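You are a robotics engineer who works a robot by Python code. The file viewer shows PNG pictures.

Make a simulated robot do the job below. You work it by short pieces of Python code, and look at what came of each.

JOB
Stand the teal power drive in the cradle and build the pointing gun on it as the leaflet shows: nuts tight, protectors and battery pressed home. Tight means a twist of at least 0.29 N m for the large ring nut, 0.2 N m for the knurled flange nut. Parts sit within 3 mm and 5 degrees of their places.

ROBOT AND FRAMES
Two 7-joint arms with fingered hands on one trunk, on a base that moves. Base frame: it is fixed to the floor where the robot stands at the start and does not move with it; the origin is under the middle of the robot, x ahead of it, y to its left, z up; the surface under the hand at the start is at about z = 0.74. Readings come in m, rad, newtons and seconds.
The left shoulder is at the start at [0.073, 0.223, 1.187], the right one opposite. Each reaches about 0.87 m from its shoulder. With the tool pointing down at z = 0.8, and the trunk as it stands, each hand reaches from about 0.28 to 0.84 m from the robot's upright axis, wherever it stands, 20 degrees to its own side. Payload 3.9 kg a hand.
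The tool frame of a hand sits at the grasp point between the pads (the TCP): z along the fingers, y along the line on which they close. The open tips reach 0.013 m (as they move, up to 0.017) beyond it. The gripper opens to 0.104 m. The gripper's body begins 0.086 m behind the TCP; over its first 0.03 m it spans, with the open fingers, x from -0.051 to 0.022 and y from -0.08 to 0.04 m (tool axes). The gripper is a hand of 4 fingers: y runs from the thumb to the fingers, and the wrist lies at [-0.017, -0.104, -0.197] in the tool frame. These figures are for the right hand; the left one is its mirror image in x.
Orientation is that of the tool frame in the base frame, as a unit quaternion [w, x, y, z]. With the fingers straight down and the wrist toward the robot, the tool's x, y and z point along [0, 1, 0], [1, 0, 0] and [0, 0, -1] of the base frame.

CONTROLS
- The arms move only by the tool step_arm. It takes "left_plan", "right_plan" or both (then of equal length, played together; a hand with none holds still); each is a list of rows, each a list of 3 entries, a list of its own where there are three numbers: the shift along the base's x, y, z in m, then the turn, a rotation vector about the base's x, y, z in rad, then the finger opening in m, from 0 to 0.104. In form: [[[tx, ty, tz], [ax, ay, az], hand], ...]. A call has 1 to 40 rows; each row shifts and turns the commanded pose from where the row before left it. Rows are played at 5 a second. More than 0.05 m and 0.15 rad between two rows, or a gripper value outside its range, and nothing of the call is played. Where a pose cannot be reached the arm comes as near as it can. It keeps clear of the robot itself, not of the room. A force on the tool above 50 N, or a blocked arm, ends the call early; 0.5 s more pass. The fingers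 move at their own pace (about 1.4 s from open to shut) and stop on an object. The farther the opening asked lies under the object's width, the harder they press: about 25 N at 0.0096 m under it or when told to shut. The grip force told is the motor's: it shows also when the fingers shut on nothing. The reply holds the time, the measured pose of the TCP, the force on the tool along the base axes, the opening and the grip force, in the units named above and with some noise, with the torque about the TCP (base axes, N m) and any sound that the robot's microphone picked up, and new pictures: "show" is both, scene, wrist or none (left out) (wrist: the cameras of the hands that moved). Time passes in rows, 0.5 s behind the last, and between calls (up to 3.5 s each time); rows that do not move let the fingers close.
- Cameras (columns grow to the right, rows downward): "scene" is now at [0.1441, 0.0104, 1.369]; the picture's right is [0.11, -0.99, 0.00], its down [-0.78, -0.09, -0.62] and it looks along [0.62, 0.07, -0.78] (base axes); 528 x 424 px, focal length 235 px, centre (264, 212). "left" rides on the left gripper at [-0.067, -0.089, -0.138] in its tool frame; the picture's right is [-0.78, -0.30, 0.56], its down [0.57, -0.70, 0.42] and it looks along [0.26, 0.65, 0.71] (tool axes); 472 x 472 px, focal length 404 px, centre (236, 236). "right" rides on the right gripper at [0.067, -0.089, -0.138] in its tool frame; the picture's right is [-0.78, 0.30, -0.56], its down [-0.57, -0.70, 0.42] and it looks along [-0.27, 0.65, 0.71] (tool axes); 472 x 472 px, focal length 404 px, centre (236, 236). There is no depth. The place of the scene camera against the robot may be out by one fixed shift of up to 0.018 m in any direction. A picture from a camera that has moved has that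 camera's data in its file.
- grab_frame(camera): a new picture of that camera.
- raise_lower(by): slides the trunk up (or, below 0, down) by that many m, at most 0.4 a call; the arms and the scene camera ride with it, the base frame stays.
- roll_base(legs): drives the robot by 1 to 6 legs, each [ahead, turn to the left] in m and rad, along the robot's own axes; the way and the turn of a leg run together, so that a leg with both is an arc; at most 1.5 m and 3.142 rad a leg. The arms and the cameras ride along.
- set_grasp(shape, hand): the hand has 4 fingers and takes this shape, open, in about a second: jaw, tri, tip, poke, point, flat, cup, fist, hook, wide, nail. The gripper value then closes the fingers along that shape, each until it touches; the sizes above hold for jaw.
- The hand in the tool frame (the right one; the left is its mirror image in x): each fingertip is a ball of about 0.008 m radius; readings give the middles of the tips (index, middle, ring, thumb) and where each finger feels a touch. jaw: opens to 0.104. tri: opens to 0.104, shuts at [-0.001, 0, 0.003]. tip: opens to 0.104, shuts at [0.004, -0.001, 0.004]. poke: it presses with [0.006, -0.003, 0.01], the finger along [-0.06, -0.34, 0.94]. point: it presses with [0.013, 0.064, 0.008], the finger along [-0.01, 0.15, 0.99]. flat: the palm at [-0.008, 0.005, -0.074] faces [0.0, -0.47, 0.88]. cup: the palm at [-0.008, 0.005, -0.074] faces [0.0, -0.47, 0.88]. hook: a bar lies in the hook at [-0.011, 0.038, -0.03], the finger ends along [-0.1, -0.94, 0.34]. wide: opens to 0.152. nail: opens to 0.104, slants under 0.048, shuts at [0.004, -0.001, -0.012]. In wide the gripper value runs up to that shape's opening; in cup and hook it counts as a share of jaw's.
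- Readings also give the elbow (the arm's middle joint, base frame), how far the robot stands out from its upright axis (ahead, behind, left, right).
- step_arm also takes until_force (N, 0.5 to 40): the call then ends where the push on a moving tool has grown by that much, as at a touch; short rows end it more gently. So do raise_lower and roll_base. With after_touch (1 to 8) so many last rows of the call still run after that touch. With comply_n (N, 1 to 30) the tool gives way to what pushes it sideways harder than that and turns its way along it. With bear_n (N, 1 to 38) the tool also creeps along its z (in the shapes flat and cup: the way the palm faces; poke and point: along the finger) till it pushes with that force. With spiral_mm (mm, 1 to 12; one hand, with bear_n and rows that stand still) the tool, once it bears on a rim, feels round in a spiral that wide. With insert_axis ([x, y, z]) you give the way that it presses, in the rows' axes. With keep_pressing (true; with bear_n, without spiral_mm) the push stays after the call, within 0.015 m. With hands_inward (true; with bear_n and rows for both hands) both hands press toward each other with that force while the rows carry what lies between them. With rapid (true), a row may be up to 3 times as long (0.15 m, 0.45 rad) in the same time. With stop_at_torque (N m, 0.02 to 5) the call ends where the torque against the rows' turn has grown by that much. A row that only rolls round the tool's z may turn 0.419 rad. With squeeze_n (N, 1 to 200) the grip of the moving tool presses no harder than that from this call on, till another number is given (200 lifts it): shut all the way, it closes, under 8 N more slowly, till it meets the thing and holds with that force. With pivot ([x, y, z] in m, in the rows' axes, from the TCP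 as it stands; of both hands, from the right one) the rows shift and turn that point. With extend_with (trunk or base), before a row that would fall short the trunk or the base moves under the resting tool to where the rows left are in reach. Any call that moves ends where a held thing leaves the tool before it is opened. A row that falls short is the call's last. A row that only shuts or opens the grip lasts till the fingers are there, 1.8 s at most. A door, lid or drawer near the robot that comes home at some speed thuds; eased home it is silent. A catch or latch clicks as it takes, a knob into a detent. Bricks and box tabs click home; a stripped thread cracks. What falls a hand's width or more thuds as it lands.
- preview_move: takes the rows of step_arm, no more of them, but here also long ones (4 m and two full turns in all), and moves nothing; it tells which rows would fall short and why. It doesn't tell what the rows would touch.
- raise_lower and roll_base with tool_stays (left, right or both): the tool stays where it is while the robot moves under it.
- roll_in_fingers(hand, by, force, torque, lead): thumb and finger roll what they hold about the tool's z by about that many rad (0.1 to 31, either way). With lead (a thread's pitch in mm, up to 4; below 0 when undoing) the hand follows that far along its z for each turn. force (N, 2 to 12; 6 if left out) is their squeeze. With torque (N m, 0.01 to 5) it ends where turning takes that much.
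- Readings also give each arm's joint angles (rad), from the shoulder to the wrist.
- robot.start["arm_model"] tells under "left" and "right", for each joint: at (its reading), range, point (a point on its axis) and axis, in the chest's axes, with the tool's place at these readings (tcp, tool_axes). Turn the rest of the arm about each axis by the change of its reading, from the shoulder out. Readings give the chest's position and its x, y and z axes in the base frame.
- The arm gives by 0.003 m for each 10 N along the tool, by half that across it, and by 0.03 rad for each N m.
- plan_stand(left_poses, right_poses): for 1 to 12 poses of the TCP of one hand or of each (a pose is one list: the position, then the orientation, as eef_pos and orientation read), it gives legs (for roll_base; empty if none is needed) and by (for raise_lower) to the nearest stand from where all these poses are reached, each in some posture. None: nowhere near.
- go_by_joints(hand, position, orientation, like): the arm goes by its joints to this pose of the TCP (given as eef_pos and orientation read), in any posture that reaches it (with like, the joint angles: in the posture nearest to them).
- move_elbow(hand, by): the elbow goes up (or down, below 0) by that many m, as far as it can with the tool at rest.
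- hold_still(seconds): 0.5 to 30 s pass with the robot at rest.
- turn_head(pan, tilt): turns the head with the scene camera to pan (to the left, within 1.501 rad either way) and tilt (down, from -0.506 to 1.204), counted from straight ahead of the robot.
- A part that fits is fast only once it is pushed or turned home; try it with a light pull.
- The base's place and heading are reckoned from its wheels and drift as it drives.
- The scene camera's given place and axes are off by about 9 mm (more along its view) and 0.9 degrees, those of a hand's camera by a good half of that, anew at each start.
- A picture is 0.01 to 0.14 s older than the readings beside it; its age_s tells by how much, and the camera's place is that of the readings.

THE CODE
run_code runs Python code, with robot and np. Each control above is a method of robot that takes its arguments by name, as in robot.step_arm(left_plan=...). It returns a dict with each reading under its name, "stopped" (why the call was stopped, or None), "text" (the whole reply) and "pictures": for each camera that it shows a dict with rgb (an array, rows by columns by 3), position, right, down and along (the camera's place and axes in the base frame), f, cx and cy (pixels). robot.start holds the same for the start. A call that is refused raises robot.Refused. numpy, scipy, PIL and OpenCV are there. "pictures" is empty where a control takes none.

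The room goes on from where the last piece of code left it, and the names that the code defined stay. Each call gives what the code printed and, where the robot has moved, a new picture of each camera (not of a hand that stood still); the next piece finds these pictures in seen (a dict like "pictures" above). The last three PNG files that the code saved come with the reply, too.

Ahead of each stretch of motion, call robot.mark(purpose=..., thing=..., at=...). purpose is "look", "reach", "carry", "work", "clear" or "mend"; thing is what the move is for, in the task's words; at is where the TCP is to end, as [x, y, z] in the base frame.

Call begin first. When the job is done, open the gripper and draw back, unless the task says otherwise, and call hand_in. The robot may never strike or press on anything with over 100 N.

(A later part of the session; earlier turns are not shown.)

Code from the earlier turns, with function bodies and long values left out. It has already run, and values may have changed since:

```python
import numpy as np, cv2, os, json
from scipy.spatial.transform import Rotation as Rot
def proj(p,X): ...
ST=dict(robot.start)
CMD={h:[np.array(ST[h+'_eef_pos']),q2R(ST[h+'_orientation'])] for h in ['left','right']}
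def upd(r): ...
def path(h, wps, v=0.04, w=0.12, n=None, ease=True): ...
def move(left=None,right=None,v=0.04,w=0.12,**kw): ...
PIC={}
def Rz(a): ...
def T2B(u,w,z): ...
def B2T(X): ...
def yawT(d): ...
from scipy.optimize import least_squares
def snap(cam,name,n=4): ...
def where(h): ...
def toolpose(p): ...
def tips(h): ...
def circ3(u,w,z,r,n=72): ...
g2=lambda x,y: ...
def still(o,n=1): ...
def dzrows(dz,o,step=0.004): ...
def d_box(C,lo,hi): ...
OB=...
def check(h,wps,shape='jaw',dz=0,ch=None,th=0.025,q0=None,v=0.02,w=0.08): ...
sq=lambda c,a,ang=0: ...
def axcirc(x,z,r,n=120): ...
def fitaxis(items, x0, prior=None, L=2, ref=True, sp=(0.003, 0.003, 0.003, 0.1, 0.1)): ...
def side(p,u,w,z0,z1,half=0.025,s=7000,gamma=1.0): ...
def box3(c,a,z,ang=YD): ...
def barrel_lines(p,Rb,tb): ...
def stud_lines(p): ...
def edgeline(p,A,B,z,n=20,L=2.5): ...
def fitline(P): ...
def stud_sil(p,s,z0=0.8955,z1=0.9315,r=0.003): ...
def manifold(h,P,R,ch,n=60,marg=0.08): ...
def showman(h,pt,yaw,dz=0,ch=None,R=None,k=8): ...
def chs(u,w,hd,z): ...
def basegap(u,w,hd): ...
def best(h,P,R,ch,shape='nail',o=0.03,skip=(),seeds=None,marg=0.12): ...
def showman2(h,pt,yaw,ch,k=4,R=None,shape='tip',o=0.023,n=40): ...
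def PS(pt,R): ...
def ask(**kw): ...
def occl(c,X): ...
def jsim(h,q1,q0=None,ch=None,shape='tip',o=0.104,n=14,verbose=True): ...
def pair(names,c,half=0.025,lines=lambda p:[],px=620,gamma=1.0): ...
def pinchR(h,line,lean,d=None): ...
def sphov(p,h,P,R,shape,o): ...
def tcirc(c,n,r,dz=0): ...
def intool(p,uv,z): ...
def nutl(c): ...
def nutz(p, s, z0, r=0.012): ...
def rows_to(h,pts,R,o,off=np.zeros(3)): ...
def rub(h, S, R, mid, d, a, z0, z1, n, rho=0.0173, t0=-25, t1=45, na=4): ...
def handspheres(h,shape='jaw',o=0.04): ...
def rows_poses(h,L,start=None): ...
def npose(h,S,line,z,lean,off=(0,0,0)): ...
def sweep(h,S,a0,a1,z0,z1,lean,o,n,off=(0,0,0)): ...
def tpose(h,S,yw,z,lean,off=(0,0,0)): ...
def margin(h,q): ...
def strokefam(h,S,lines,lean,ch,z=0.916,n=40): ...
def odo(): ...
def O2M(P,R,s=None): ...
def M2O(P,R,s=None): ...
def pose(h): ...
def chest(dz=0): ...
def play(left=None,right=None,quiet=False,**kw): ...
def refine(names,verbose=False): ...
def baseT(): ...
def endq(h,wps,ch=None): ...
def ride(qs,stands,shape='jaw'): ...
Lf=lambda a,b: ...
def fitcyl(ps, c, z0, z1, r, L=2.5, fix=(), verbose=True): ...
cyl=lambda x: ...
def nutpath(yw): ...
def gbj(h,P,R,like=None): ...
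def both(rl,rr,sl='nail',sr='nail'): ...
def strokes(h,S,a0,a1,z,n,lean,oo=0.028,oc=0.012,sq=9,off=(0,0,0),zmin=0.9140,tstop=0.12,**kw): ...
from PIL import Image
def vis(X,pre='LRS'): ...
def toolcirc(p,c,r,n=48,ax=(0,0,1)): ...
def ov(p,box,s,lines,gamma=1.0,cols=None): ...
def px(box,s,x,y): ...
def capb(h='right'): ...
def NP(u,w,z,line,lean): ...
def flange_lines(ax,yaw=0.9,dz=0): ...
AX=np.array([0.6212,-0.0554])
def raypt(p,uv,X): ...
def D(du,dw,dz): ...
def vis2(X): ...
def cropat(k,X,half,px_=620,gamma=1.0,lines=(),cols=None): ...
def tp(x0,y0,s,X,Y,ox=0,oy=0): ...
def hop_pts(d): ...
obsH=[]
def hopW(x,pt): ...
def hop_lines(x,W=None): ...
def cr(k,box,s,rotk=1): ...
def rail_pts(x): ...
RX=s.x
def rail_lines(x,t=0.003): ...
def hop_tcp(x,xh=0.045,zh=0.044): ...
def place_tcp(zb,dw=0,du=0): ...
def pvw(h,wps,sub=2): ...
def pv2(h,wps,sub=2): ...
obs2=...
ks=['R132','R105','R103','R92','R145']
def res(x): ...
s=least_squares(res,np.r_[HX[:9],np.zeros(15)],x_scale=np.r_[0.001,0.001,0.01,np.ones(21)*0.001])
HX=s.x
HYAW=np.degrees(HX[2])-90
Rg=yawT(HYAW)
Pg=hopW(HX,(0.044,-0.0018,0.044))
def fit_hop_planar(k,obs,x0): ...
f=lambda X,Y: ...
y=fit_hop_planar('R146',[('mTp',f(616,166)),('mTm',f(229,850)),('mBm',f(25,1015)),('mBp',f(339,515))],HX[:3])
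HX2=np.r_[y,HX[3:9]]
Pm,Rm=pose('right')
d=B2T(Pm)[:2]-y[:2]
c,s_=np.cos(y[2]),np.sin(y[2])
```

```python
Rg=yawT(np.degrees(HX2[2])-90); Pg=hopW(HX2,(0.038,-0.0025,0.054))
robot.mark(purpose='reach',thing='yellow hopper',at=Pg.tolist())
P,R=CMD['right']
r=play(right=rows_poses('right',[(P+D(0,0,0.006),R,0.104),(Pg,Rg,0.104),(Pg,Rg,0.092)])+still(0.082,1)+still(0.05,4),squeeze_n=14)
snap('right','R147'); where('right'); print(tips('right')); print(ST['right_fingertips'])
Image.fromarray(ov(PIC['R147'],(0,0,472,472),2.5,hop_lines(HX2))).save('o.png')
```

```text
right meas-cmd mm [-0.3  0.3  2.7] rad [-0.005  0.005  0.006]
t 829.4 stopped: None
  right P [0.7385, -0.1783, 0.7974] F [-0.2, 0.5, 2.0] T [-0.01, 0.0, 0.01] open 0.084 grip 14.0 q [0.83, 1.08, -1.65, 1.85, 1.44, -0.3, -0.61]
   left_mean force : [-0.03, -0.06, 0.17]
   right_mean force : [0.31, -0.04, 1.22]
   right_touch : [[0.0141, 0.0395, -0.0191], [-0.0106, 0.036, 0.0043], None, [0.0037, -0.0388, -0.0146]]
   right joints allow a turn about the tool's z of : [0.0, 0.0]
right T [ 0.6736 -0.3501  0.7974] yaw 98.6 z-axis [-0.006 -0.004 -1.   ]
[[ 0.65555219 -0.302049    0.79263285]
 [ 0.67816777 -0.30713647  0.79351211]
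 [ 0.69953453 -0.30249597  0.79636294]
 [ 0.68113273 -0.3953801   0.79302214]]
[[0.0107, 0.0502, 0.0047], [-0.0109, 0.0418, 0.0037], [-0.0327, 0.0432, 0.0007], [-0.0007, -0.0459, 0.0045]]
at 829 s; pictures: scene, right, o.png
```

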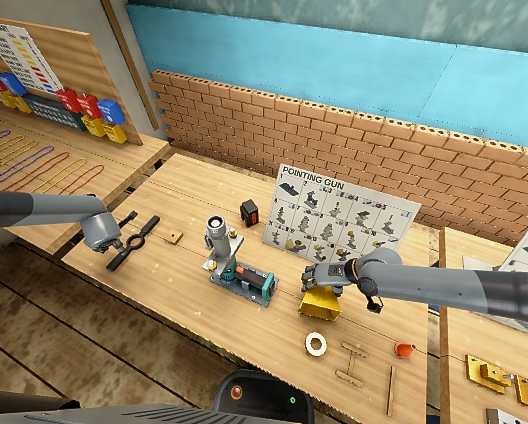

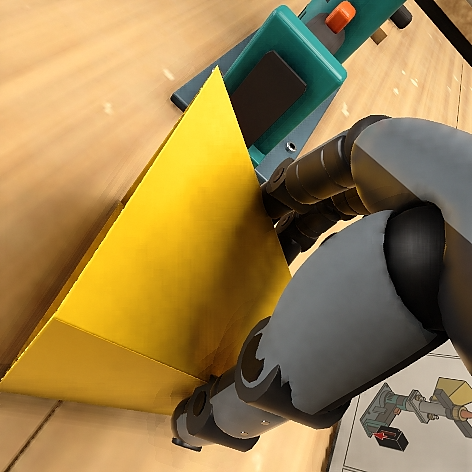

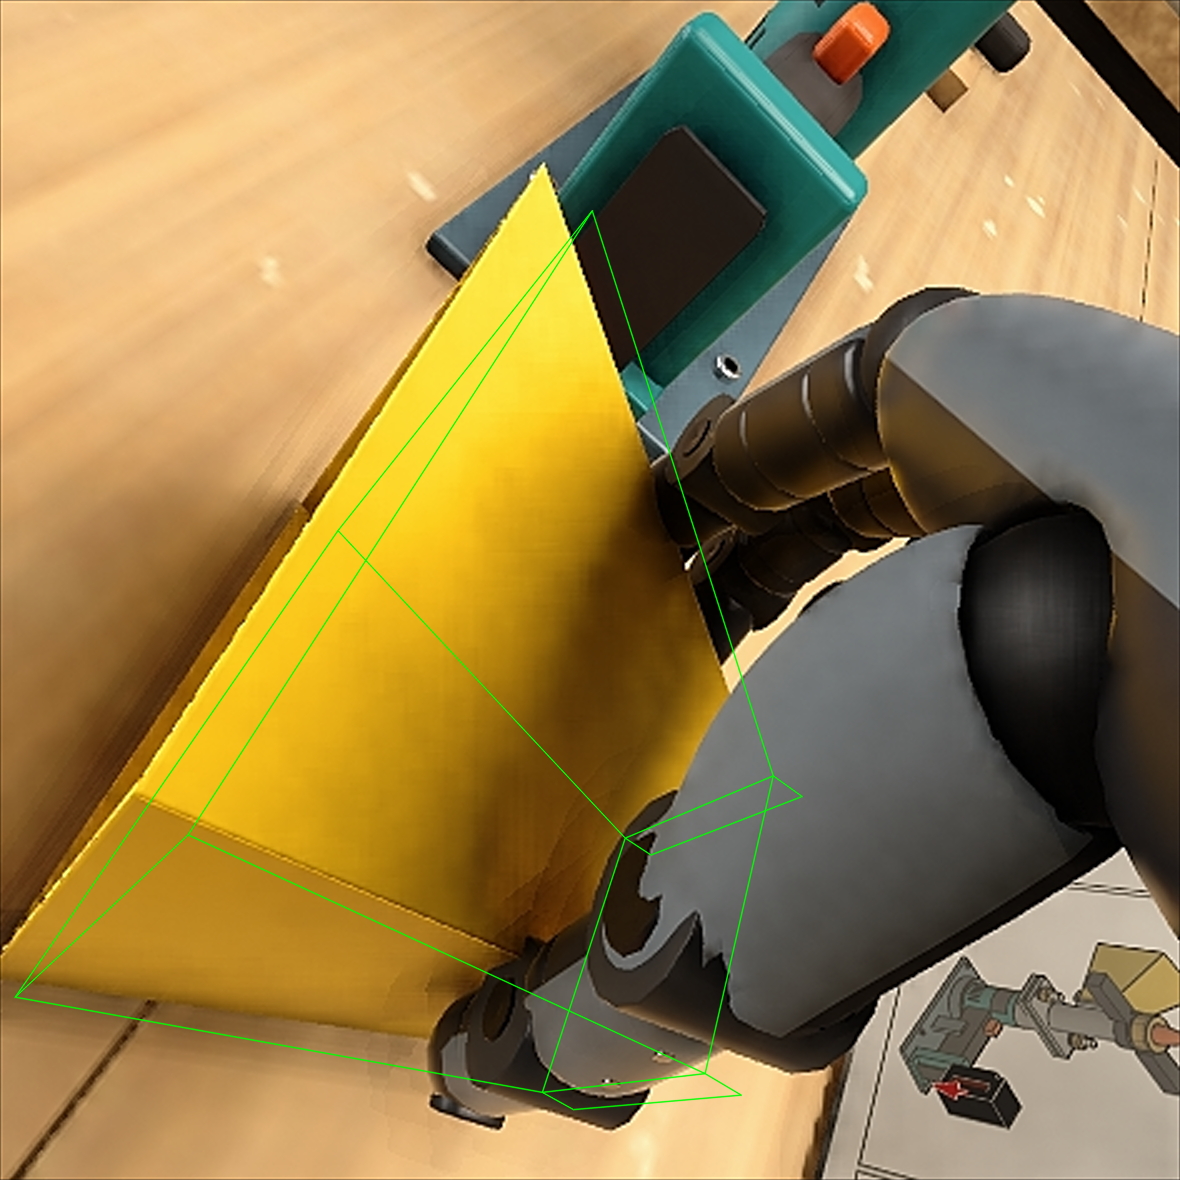

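```python
y=fit_hop_planar('R147',[('mTp',f(543,162)),('mTm',f(135,796)),('mBp',f(297,502))],HX2[:3]); print(y[:2],np.degrees(y[2]))
HX3=np.r_[y,HX[3:9]]
robot.mark(purpose='carry',thing='yellow hopper',at=place_tcp(1.003).tolist())
r=play(right=dzrows(0.025,0.05,step=0.006)+still(0.05,2))
snap('right','R148'); print(ST['right_fingertips'])
p0=PIC['R147']; p=PIC['R148']
def held(p0,p):
    P0,R0=toolpose(p0); P1,R1=toolpose(p)
    return lambda X: P1+R1@R0.T@(X-P0)
Hd=held(p0,p)
Image.fromarray(ov(p,(0,0,472,472),2.5,[np.array([Hd(X) for X in L]) for L in hop_lines(HX3)])).save('o.png')
```

```text
[-1.4  0.5  0.1 -0.1  1.3  0.1]
[ 0.70348997 -0.34390633] 190.8359532679332
right meas-cmd mm [ 1.  -0.4  0.7] rad [-0.005  0.003  0.004]
t 830.9 stopped: None
  right P [0.7398, -0.179, 0.8204] F [-0.3, 0.8, -1.4] T [0.01, -0.02, 0.02] open 0.0825 grip 13.9 q [0.85, 1.14, -1.63, 1.93, 1.41, -0.33, -0.56]
   left_mean force : [0.02, 0.15, -0.01]
   right_mean force : [0.21, 0.3, -1.06]
   right_touch : [[0.0149, 0.0393, -0.0194], [-0.0106, 0.0341, 0.0038], None, [0.002, -0.0378, -0.0015]]
   right joints allow a turn about the tool's z of : [0.0, 0.0]
[[0.0111, 0.0472, 0.0068], [-0.0107, 0.0393, 0.0039], [-0.0328, 0.0421, 0.001], [0.0005, -0.0436, 0.0055]]
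at 831 s; pictures: scene, right, o.png
```

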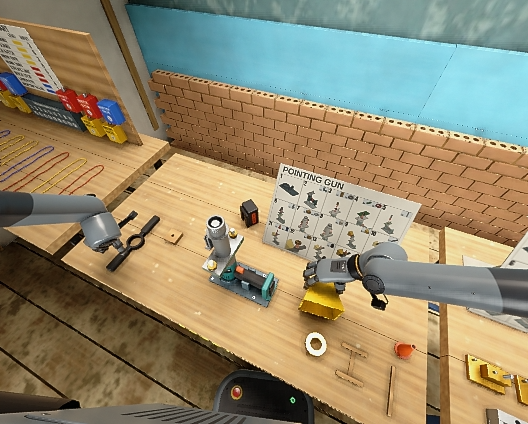

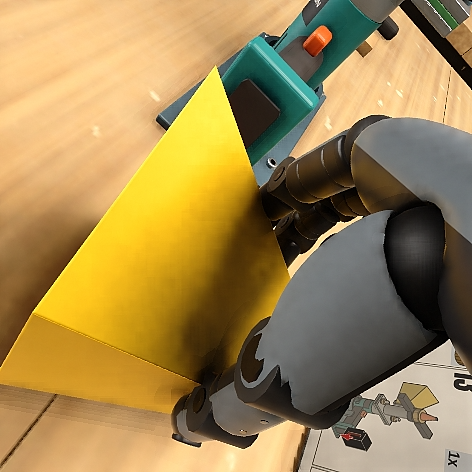

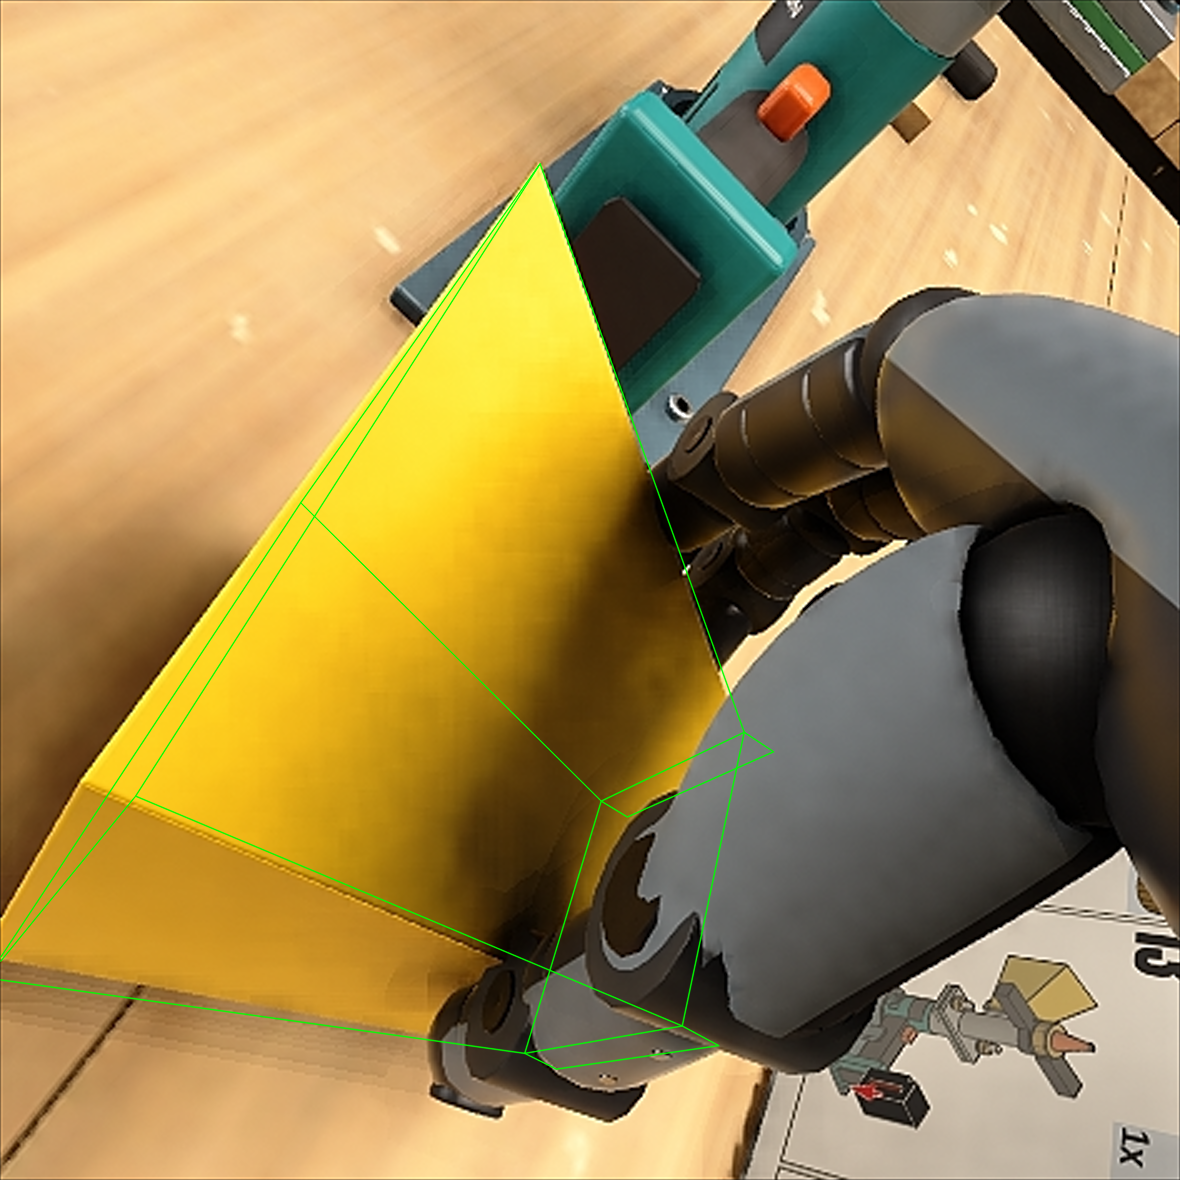

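```python
snap('right','R149')
r=robot.hold_still(seconds=1.0); upd(r); print(r['clock'],r['right_fingertips'],r['right_touch'],r['right_opening'])
snap('right','R150')
Hd=held(p0,PIC['R150'])
Image.fromarray(np.hstack([ov(PIC[k],(0,0,472,472),2,[np.array([held(p0,PIC[k])(X) for X in L]) for L in hop_lines(HX3)]) for k in ('R149','R150')])).save('o.png')
```

```text
831.9 [[0.011, 0.046, 0.005], [-0.0107, 0.0393, 0.0039], [-0.0328, 0.0421, 0.001], [0.0001, -0.0444, 0.0041]] [[0.0138, 0.039, -0.019], [-0.0093, 0.0345, 0.0041], None, [0.0022, -0.0372, -0.0006]] 0.0815
at 832 s; pictures: scene, o.png
```

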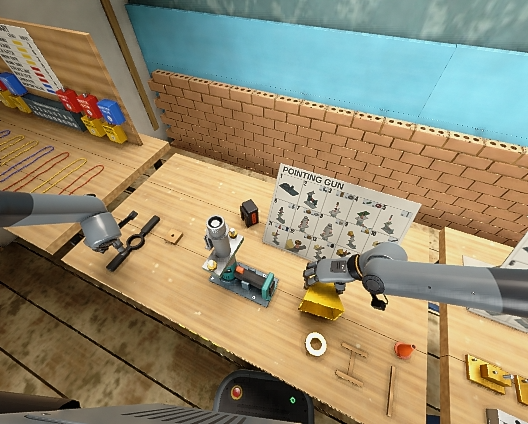

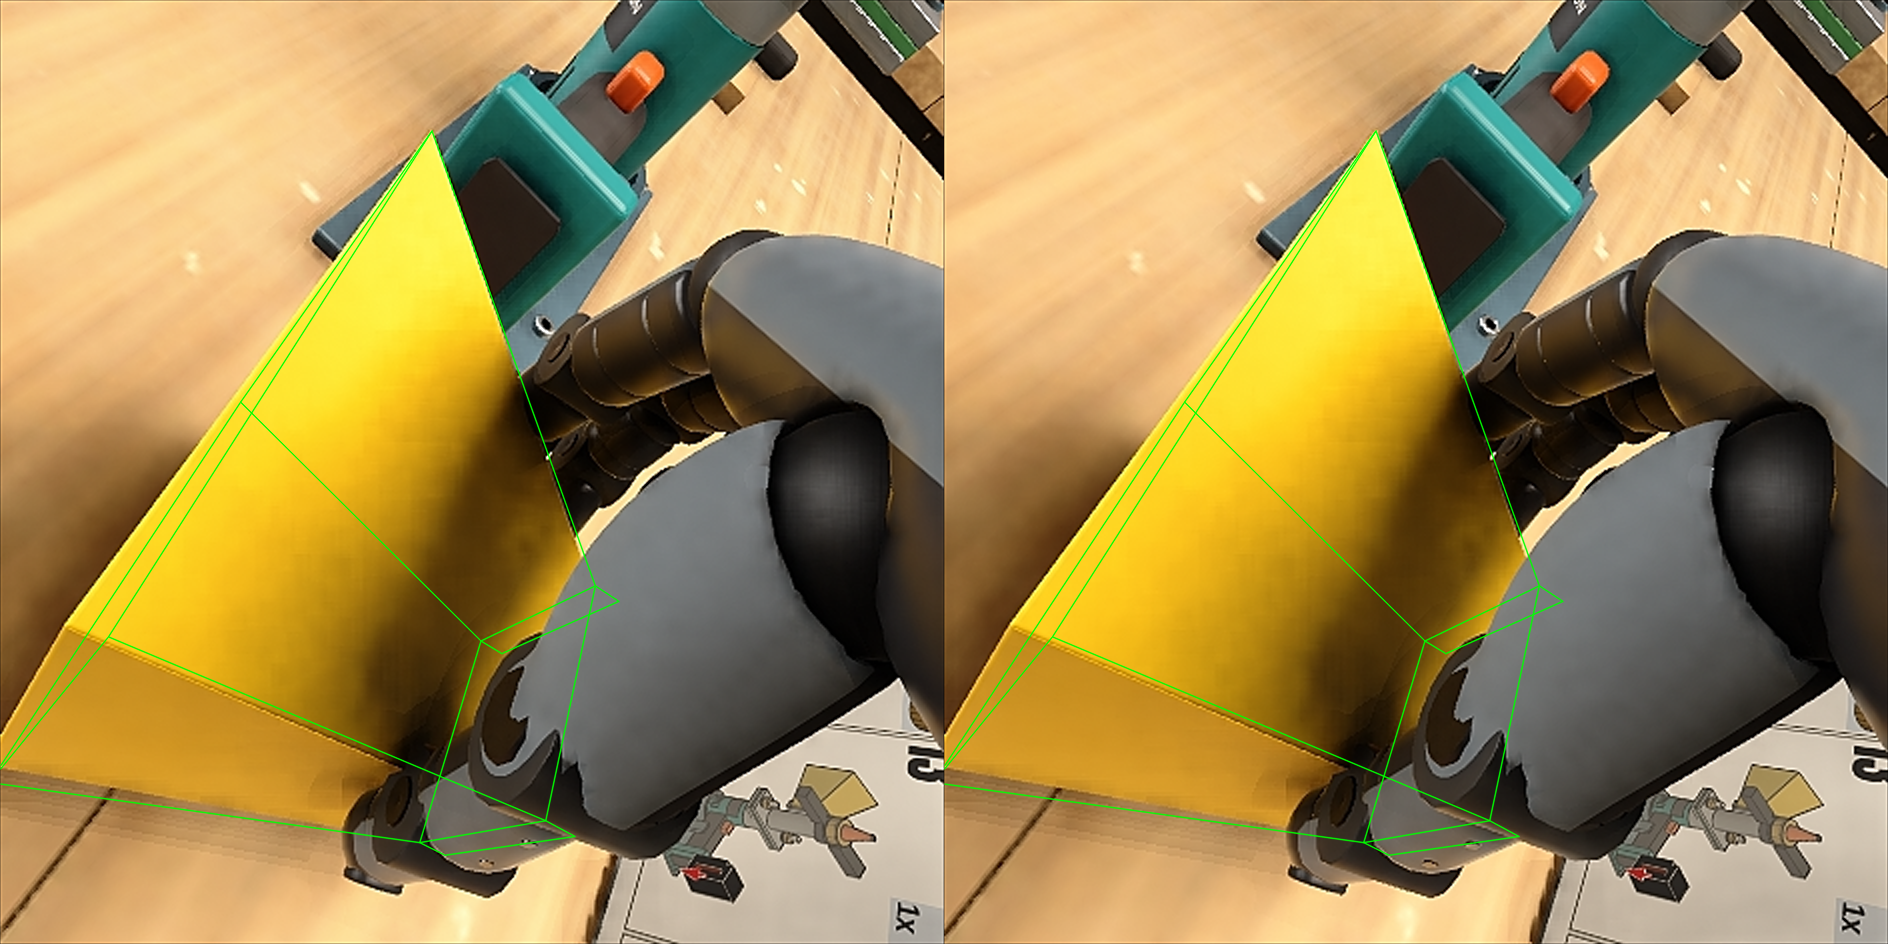

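```python
Hm={k:np.array(v,float) for k,v in hop_pts(HX[3:9]).items()}
def hop_pose_from_x(x):
    o=hopW(x,(0,0,0)); Rm_=np.column_stack([hopW(x,e)-o for e in np.eye(3)]); return o,Rm_
def edge_samples(p,A,B,t0,t1,n,L=4,ch=None):
    # A,B world; returns subpixel edge points with max colour gradient along the normal
    from scipy.ndimage import map_coordinates
    im=p['rgb'].astype(float); out=[]
    a=np.ravel(proj(p,A+(B-A)*t0)); b=np.ravel(proj(p,A+(B-A)*t1)); d=(b-a)/np.linalg.norm(b-a); nrm=np.array([-d[1],d[0]])
    ss=np.arange(-L-1,L+1.01,0.25)
    for t in np.linspace(0,1,n):
        c=a+(b-a)*t
        if min(c)<3 or max(c)>468: continue
        prof=np.zeros((len(ss),3))
        for k in (-2,-1,0,1,2):
            pts=c[None]+ss[:,None]*nrm[None]+k*d[None]
            prof+=np.stack([map_coordinates(im[...,j],[pts[:,1],pts[:,0]],order=1,mode='nearest') for j in range(3)],1)/5
        g=(prof[8:]-prof[:-8]); g=np.linalg.norm(g,axis=1) if ch is None else np.abs(g[:,ch])
        i=np.argmax(g); w=np.clip(g-0.7*g[i],0,None); w[np.abs(np.arange(len(g))-i)>6]=0
        s0=(w*ss[4:-4]).sum()/w.sum()
        out.append(c+s0*nrm)
    return np.array(out)
def linres(p,A,B,pts):
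    a=np.ravel(proj(p,A)); b=np.ravel(proj(p,B)); d=(b-a)/np.linalg.norm(b-a)
    return (pts-a)@np.array([-d[1],d[0]])
def fit_edges(items,o0,R0,M,prior=(0.02,0.3),iters=3,L=4,manual=None,verbose=True):
    # items: (pic, nameA, nameB, t0,t1,n); pose in map frame
    o,Rr=o0.copy(),R0.copy()
    for it in range(iters):
        if manual is not None and it==0: S=manual
        else: S=[(p,a,b,edge_samples(p,o+Rr@M[a],o+Rr@M[b],t0,t1,n,L if it<iters-1 else 2)) for p,a,b,t0,t1,n in items]
        def res(x):
            Rn=Rot.from_rotvec(x[3:]).as_matrix()@Rr; on=o+x[:3]
            return np.concatenate([linres(p,on+Rn@M[a],on+Rn@M[b],pts) for p,a,b,pts in S if len(pts)]+[x[:3]/prior[0],x[3:]/prior[1]])
        s=least_squares(res,np.zeros(6),x_scale=[.001]*3+[.01]*3,loss='soft_l1',f_scale=0.5)
        o=o+s.x[:3]; Rr=Rot.from_rotvec(s.x[3:]).as_matrix()@Rr
    if verbose:
        print([(p['name'],a,b,len(pts),np.round(linres(p,o+Rr@M[a],o+Rr@M[b],pts).mean(),2),np.round(linres(p,o+Rr@M[a],o+Rr@M[b],pts).std(),2)) for p,a,b,pts in S if len(pts)])
        J=s.jac; C=np.linalg.inv(J.T@J); print('sigma(1px)',np.round(np.sqrt(np.diag(C)),4))
    return o,Rr
p=PIC['R150']
o0,R0=hop_pose_from_x(HX3); P0,Rt0=toolpose(p0); P1,Rt1=toolpose(p)
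o0=P1+Rt1@Rt0.T@(o0-P0); R0=Rt1@Rt0.T@R0
F=lambda L: np.array([f(*q) for q in L])
man=[(p,'mTp','mTm',F([(540,163),(83,780)])),(p,'mTp','bTp',F([(540,163),(727,690)])),(p,'mTm','bTm',F([(83,780),(505,961)])),(p,'mTm','mBm',F([(0,918)])),(p,'mBm','bBm',F([(0,960),(430,1037)]))]
def hop_items(p): return [(p,'mTp','mTm',0.05,0.97,14),(p,'mTp','bTp',0.03,0.42,10),(p,'mTm','bTm',0.03,0.5,10),(p,'mTm','mBm',0.05,0.45,6),(p,'mBm','bBm',0.1,0.7,10)]
oH,RH=fit_edges(hop_items(p),o0,R0,Hm,manual=man)
def show_pose(o,Rr,name=''):
    Rt=Rz(-np.arctan2(*(T2B(1,0,0)-T2B(0,0,0))[[1,0]]))@Rr
    print(name,np.round(B2T(o),4),'x',np.round(Rt[:,0],3),'z',np.round(Rt[:,2],3),'yaw %.1f'%np.degrees(np.arctan2(Rt[1,0],Rt[0,0])))
show_pose(oH,RH); print('in tool',np.round(Rt1.T@(oH-P1),4))
Ls=hop_lines(HX,lambda pt:oH+RH@np.array(pt))
snap('scene','S150')
a=ov(p,(0,0,472,472),2,Ls); b=cropat('S150',oH+RH@[0.05,0,0.05],0.09,px_=944,lines=Ls)
Image.fromarray(np.hstack([a,b])).save('o.png')
```

```text
[('R150', 'mTp', 'mTm', 14, np.float64(-0.08), np.float64(0.25)), ('R150', 'mTp', 'bTp', 10, np.float64(0.0), np.float64(0.08)), ('R150', 'mTm', 'bTm', 10, np.float64(-0.01), np.float64(0.34)), ('R150', 'mTm', 'mBm', 6, np.float64(0.08), np.float64(0.14)), ('R150', 'mBm', 'bBm', 10, np.float64(-0.01), np.float64(0.29))]
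sigma(1px) [0.0004 0.0003 0.0003 0.003  0.0039 0.0023]
 [ 0.7022 -0.3443  0.7639] x [-0.988 -0.152 -0.009] z [-0.005 -0.028  1.   ] yaw -171.3
in tool [-0.0297  0.0016  0.0561]
at 832 s; pictures: o.png
```

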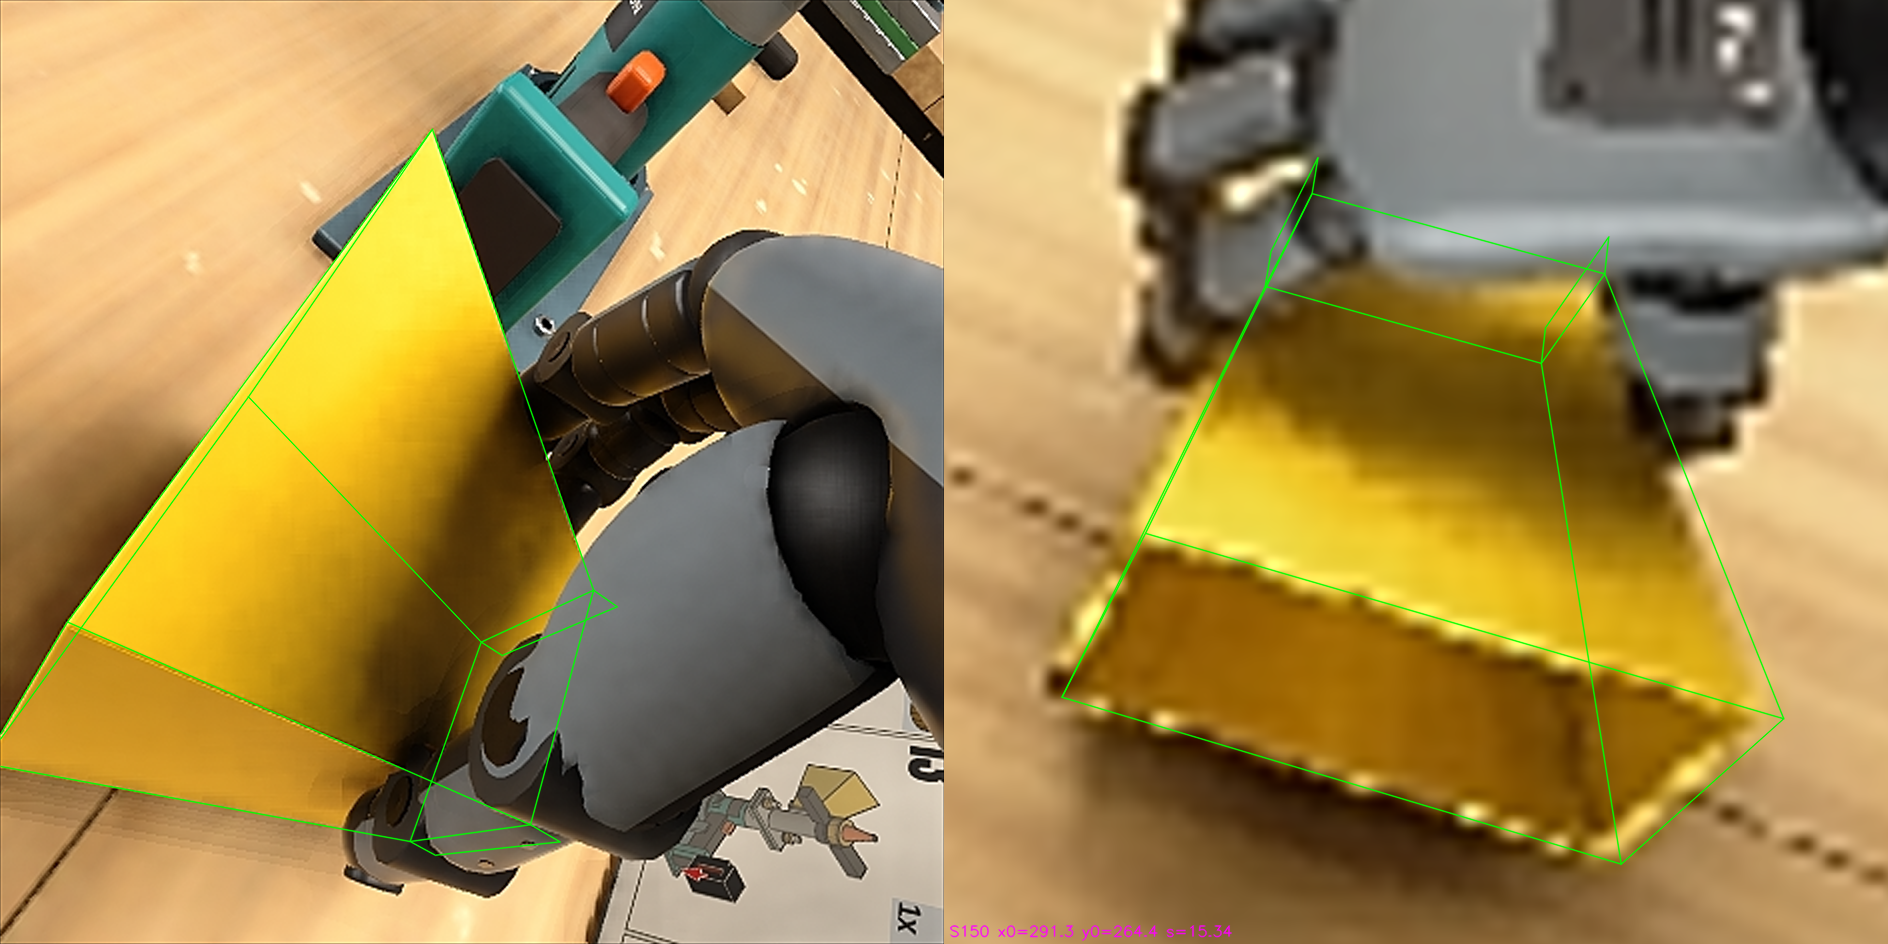

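```python
oT=Rt1.T@(oH-P1); RT=Rt1.T@RH   # hopper in tool
TH=np.arctan2(*(T2B(1,0,0)-T2B(0,0,0))[[1,0]])
def hop_tool(u,w,z,yaw):
    Rw=Rz(TH+np.radians(yaw)); Rt=Rw@RT.T
    return T2B(u,w,z)-Rt@oT,Rt
RU=0.6211; RW0=-0.0224; RYaw=91.2
wr=[(*hop_tool(0.69,-0.335,0.86,186),0.05),(*hop_tool(0.665,-0.27,1.0,165),0.05),(*hop_tool(0.625,-0.13,1.085,125),0.05),(*hop_tool(0.618,-0.012,1.072,95),0.05),(*hop_tool(RU,RW0+0.014,1.035,RYaw),0.05),(*hop_tool(RU,RW0+0.011,1.008,RYaw),0.05)]
wend=[(*hop_tool(RU,RW0,1.001,RYaw),0.05),(*hop_tool(RU,RW0,0.9446,RYaw),0.05)]
OBh=OB.pop('hopper')
check('right',wr+wend,'jaw')
print(pv2('right',wr+wend,3))
# hopper points against the barrel along the path
rows=path('right',wr,v=0.035); print(len(rows))
Pc_,Rc_=[x.copy() for x in CMD['right']]
pts=[]
for a,b in [('mTp','mTm'),('mBp','mBm'),('mBp','bBp'),('mBm','bBm'),('lBp','lBm'),('lBp','lTp'),('lBm','lTm'),('lTp','lTm')]:
    pts+=[Hm[a]+(Hm[b]-Hm[a])*t for t in np.linspace(0,1,9)]
pts+=[np.array([x,y,0]) for x in np.linspace(0,0.09,7) for y in (-0.02,0,0.02)]
pts=np.array(pts)
for i,(dp,dr,o) in enumerate(rows):
    Pc_=Pc_+np.array(dp); Rc_=Rot.from_rotvec(dr).as_matrix()@Rc_
    W=np.array([B2T(Pc_+Rc_@(oT+RT@q)) for q in pts])
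    dr_=np.hypot(W[:,0]-AX[0],W[:,1]-AX[1])-np.where(W[:,2]<1.017,0.029,0.022); dz_=W[:,2]-1.047
    d=np.where(dz_>0,np.hypot(np.clip(dr_,0,None),dz_),dr_).min()
    print(i,round(d,3),end='; ')
```

```text
right ik 0.0002 q [1.03, -0.11, -1.3, 1.35, 0.34, -1.76, 1.83] clear {}
odo [-0.00077327 -0.00267241 -0.00305811]
every row is in reach
right fingertips at the last pose, as now bent (base frame): [[0.644, 0.178, 0.996], [0.643, 0.155, 0.997], [0.652, 0.135, 0.999], [0.56, 0.145, 1.0]]
21
0 0.22; 1 0.216; 2 0.21; 3 0.199; 4 0.181; 5 0.16; 6 0.137; 7 0.114; 8 0.095; 9 0.066; 10 0.038; 11 0.025; 12 0.034; 13 0.038; 14 0.038; 15 0.036; 16 0.033; 17 0.029; 18 0.021; 19 0.016; 20 0.007;
at 832 s; pictures: scene
```

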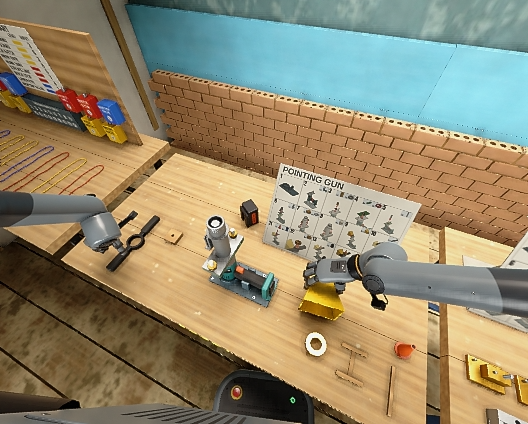

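```python
robot.mark(purpose='carry',thing='yellow hopper',at=wr[-1][0].tolist())
r=move(right=wr[:-1],v=0.028,w=0.1,quiet=True)
r=move(right=wr[-1:],v=0.008)
snap('right','R151'); snap('scene','S151'); snap('left','L151')
def hop_now(k,verbose=True):
    global oT,RT
    p=PIC[k]; P1,Rt1=toolpose(p)
    o,Rr=fit_edges(hop_items(p),P1+Rt1@oT,Rt1@RT,Hm,verbose=verbose)
    show_pose(o,Rr,k); print('in tool',np.round(Rt1.T@(o-P1),4),'change deg',np.round(np.degrees(Rot.from_matrix((Rt1.T@Rr)@RT.T).as_rotvec()),2))
    return o,Rr
oH,RH=hop_now('R151')
Ls=hop_lines(HX,lambda pt:oH+RH@np.array(pt))
a=ov(PIC['R151'],(0,0,472,472),2,Ls); b=cropat('S151',oH+RH@[0.0,0,0.0],0.09,px_=944,lines=Ls+rail_lines(RX))
Image.fromarray(np.hstack([a,b])).save('o.png')
```

```text
right meas-cmd mm [-0.3  0.4 -0.8] rad [0.007 0.004 0.002]
t 838.7 stopped: None
  right P [0.5991, 0.1663, 1.0637] F [-0.1, 0.5, -0.7] T [-0.02, -0.02, 0.02] open 0.0742 grip 14.0 q [1.52, 0.02, -1.48, 1.47, 0.91, -1.66, 2.09]
   right_touch : [[0.012, 0.039, 0.0055], [-0.0099, 0.0327, 0.005], None, [0.0014, -0.0373, 0.0029]]
   right joints allow a turn about the tool's z of : [0.524, -2.793]
[('R151', 'mTp', 'mTm', 14, np.float64(-0.01), np.float64(0.13)), ('R151', 'mTp', 'bTp', 10, np.float64(0.01), np.float64(0.15)), ('R151', 'mTm', 'bTm', 10, np.float64(-0.32), np.float64(1.08)), ('R151', 'mTm', 'mBm', 6, np.float64(-0.01), np.float64(0.04)), ('R151', 'mBm', 'bBm', 10, np.float64(-0.0), np.float64(0.22))]
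sigma(1px) [0.0003 0.0004 0.0003 0.0041 0.0029 0.0023]
R151 [ 0.6198 -0.01    1.0077] x [-0.027  1.    -0.   ] z [0.021 0.001 1.   ] yaw 91.5
in tool [-0.0295  0.0003  0.0554] change deg [ 1.17 -0.45 -0.17]
at 839 s; pictures: scene, right, o.png
```

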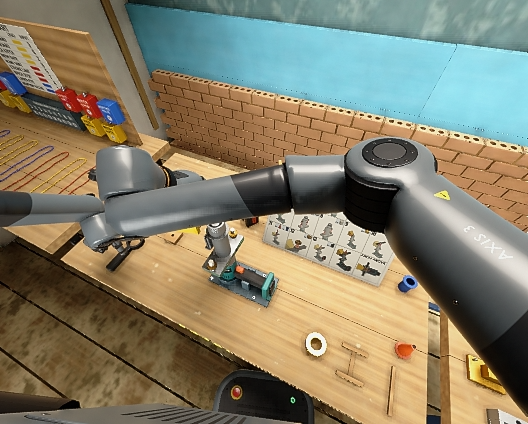

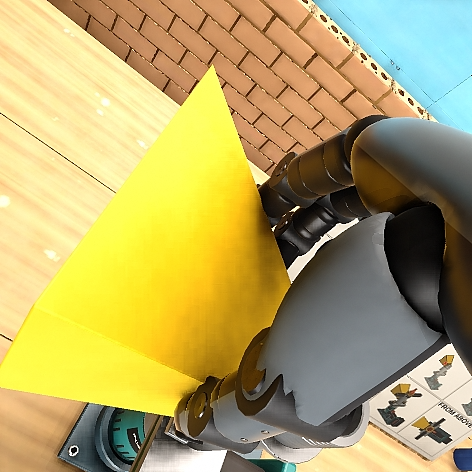

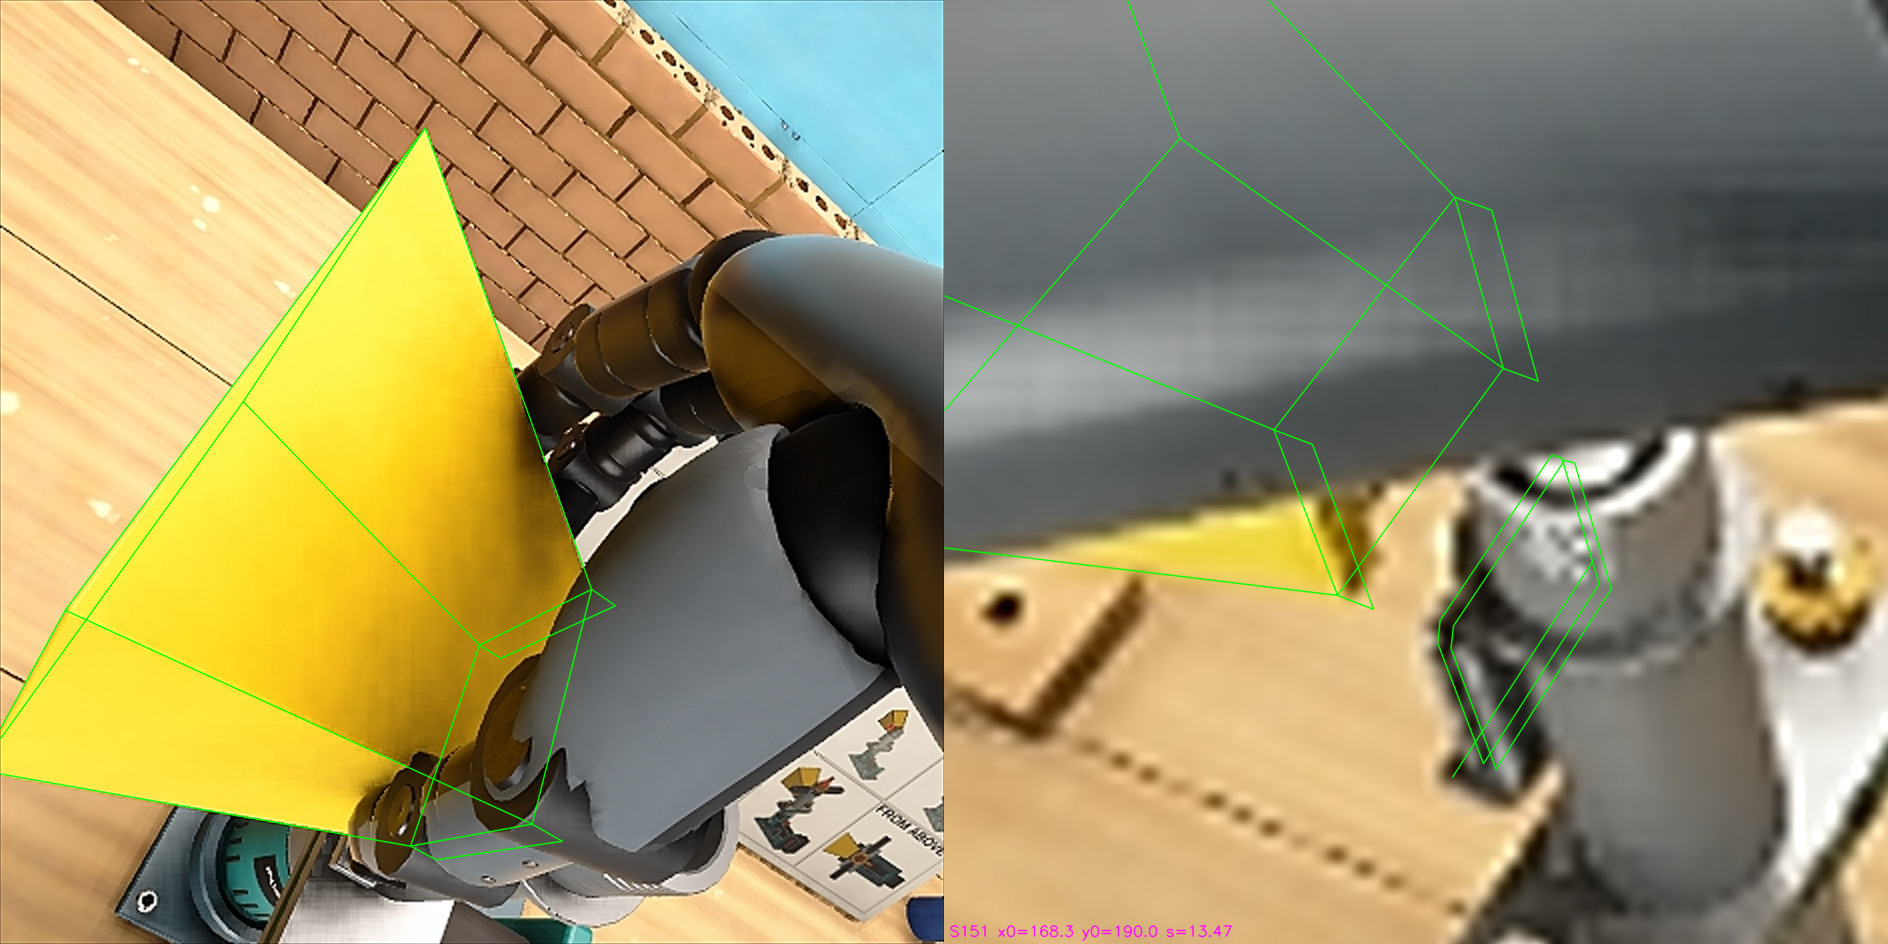

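```python
def gun_lines(ax=AX,dz=0):
    L=flange_lines(ax,0.9,dz)[:1]+[circ3(ax[0],ax[1],1.0145+dz,0.029),circ3(ax[0],ax[1],1.0105+dz,0.029),circ3(ax[0],ax[1],1.047+dz,0.0215)]
    Hh=rail_pts(RX); d=D(ax[0]-AX[0],ax[1]-AX[1],dz)
    L+=[x+d for x in rail_lines(RX)]
    L.append(np.array([Hh['lp'],Hh['lm'],Hh['lm']+D(0,-0.011,0),Hh['lm']+D(0,-0.011,-0.005),Hh['lm']+D(0,0,-0.005),Hh['lm']])+d)
    return L
p=PIC['R151']
Image.fromarray(np.vstack([ov(p,(110,385,390,472),6.5,gun_lines(),0.8),ov(p,(110,385,390,472),6.5,[],0.8)])).save('o.png')
```

```text
at 839 s; pictures: o.png
```

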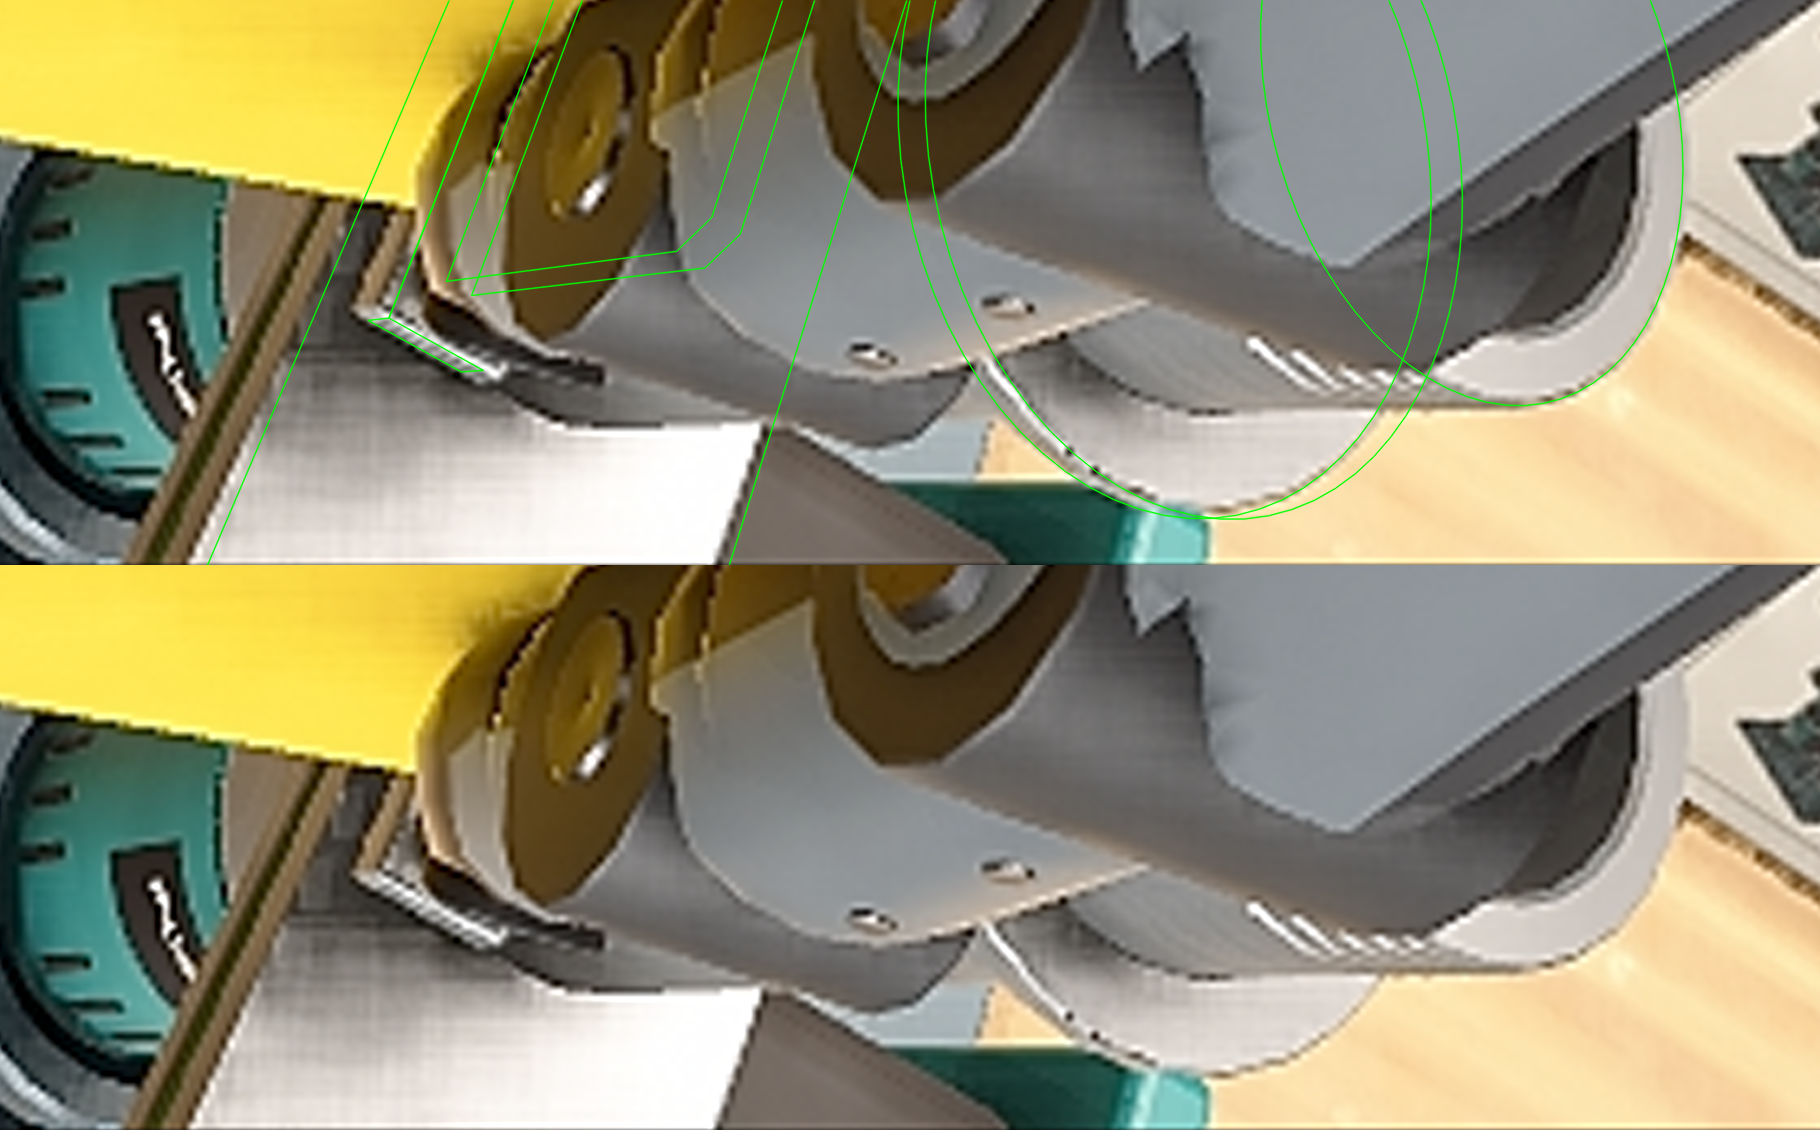

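```python
P1,Rt1=toolpose(PIC['R151']); oT=Rt1.T@(oH-P1); RT=Rt1.T@RH
RW0=-0.0221
err=pose('right')[0]-CMD['right'][0]
eR=Rot.from_matrix(pose('right')[1]@CMD['right'][1].T).as_rotvec(); print(err,eR)
def hop_cmd(u,w,z,yaw=RYaw):
    P,R=hop_tool(u,w,z,yaw); return P,Rot.from_rotvec(-eR).as_matrix()@R
L=[(*hop_cmd(RU,RW0+dw,z),0.05) for dw,z in [(0.009,1.006),(0.006,1.004),(0.003,1.0025),(0.001,1.0015),(0,1.0005),(0,0.9995)]]
r=play(right=rows_poses('right',L),until_force=2.0)
snap('right','R152'); oH,RH=hop_now('R152'); p=PIC['R152']
Image.fromarray(ov(p,(80,365,360,472),6.5,gun_lines()+hop_lines(HX,lambda pt:oH+RH@np.array(pt)),0.8)).save('o.png')
```

```text
[-0.00032888  0.00036091 -0.0008254 ] [0.00682289 0.00382589 0.00242404]
right meas-cmd mm [ 0.   1.4 -0.5] rad [ 0.004  0.003 -0.   ]
t 840.4 stopped: None
  right P [0.6024, 0.1564, 1.055] F [-0.3, 1.1, -1.3] T [-0.02, -0.05, -0.02] open 0.0745 grip 14.3 q [1.5, 0.05, -1.5, 1.52, 0.88, -1.67, 2.12]
   right_touch : [[0.0116, 0.0396, 0.0052], [-0.0099, 0.0327, 0.0053], None, [0.0005, -0.0375, 0.003]]
   right joints allow a turn about the tool's z of : [0.524, -2.967]
[('R152', 'mTp', 'mTm', 14, np.float64(-0.02), np.float64(0.1)), ('R152', 'mTp', 'bTp', 10, np.float64(0.01), np.float64(0.11)), ('R152', 'mTm', 'bTm', 10, np.float64(-0.33), np.float64(1.08)), ('R152', 'mTm', 'mBm', 6, np.float64(-0.0), np.float64(0.19)), ('R152', 'mBm', 'bBm', 10, np.float64(-0.02), np.float64(0.25))]
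sigma(1px) [0.0003 0.0005 0.0003 0.0044 0.0031 0.0023]
R152 [ 0.6206 -0.0215  0.9997] x [-0.019  1.    -0.019] z [0.003 0.019 1.   ] yaw 91.1
in tool [-0.0303  0.0002  0.055 ] change deg [ 0.12 -0.91  0.02]
at 840 s; pictures: scene, right, o.png
```

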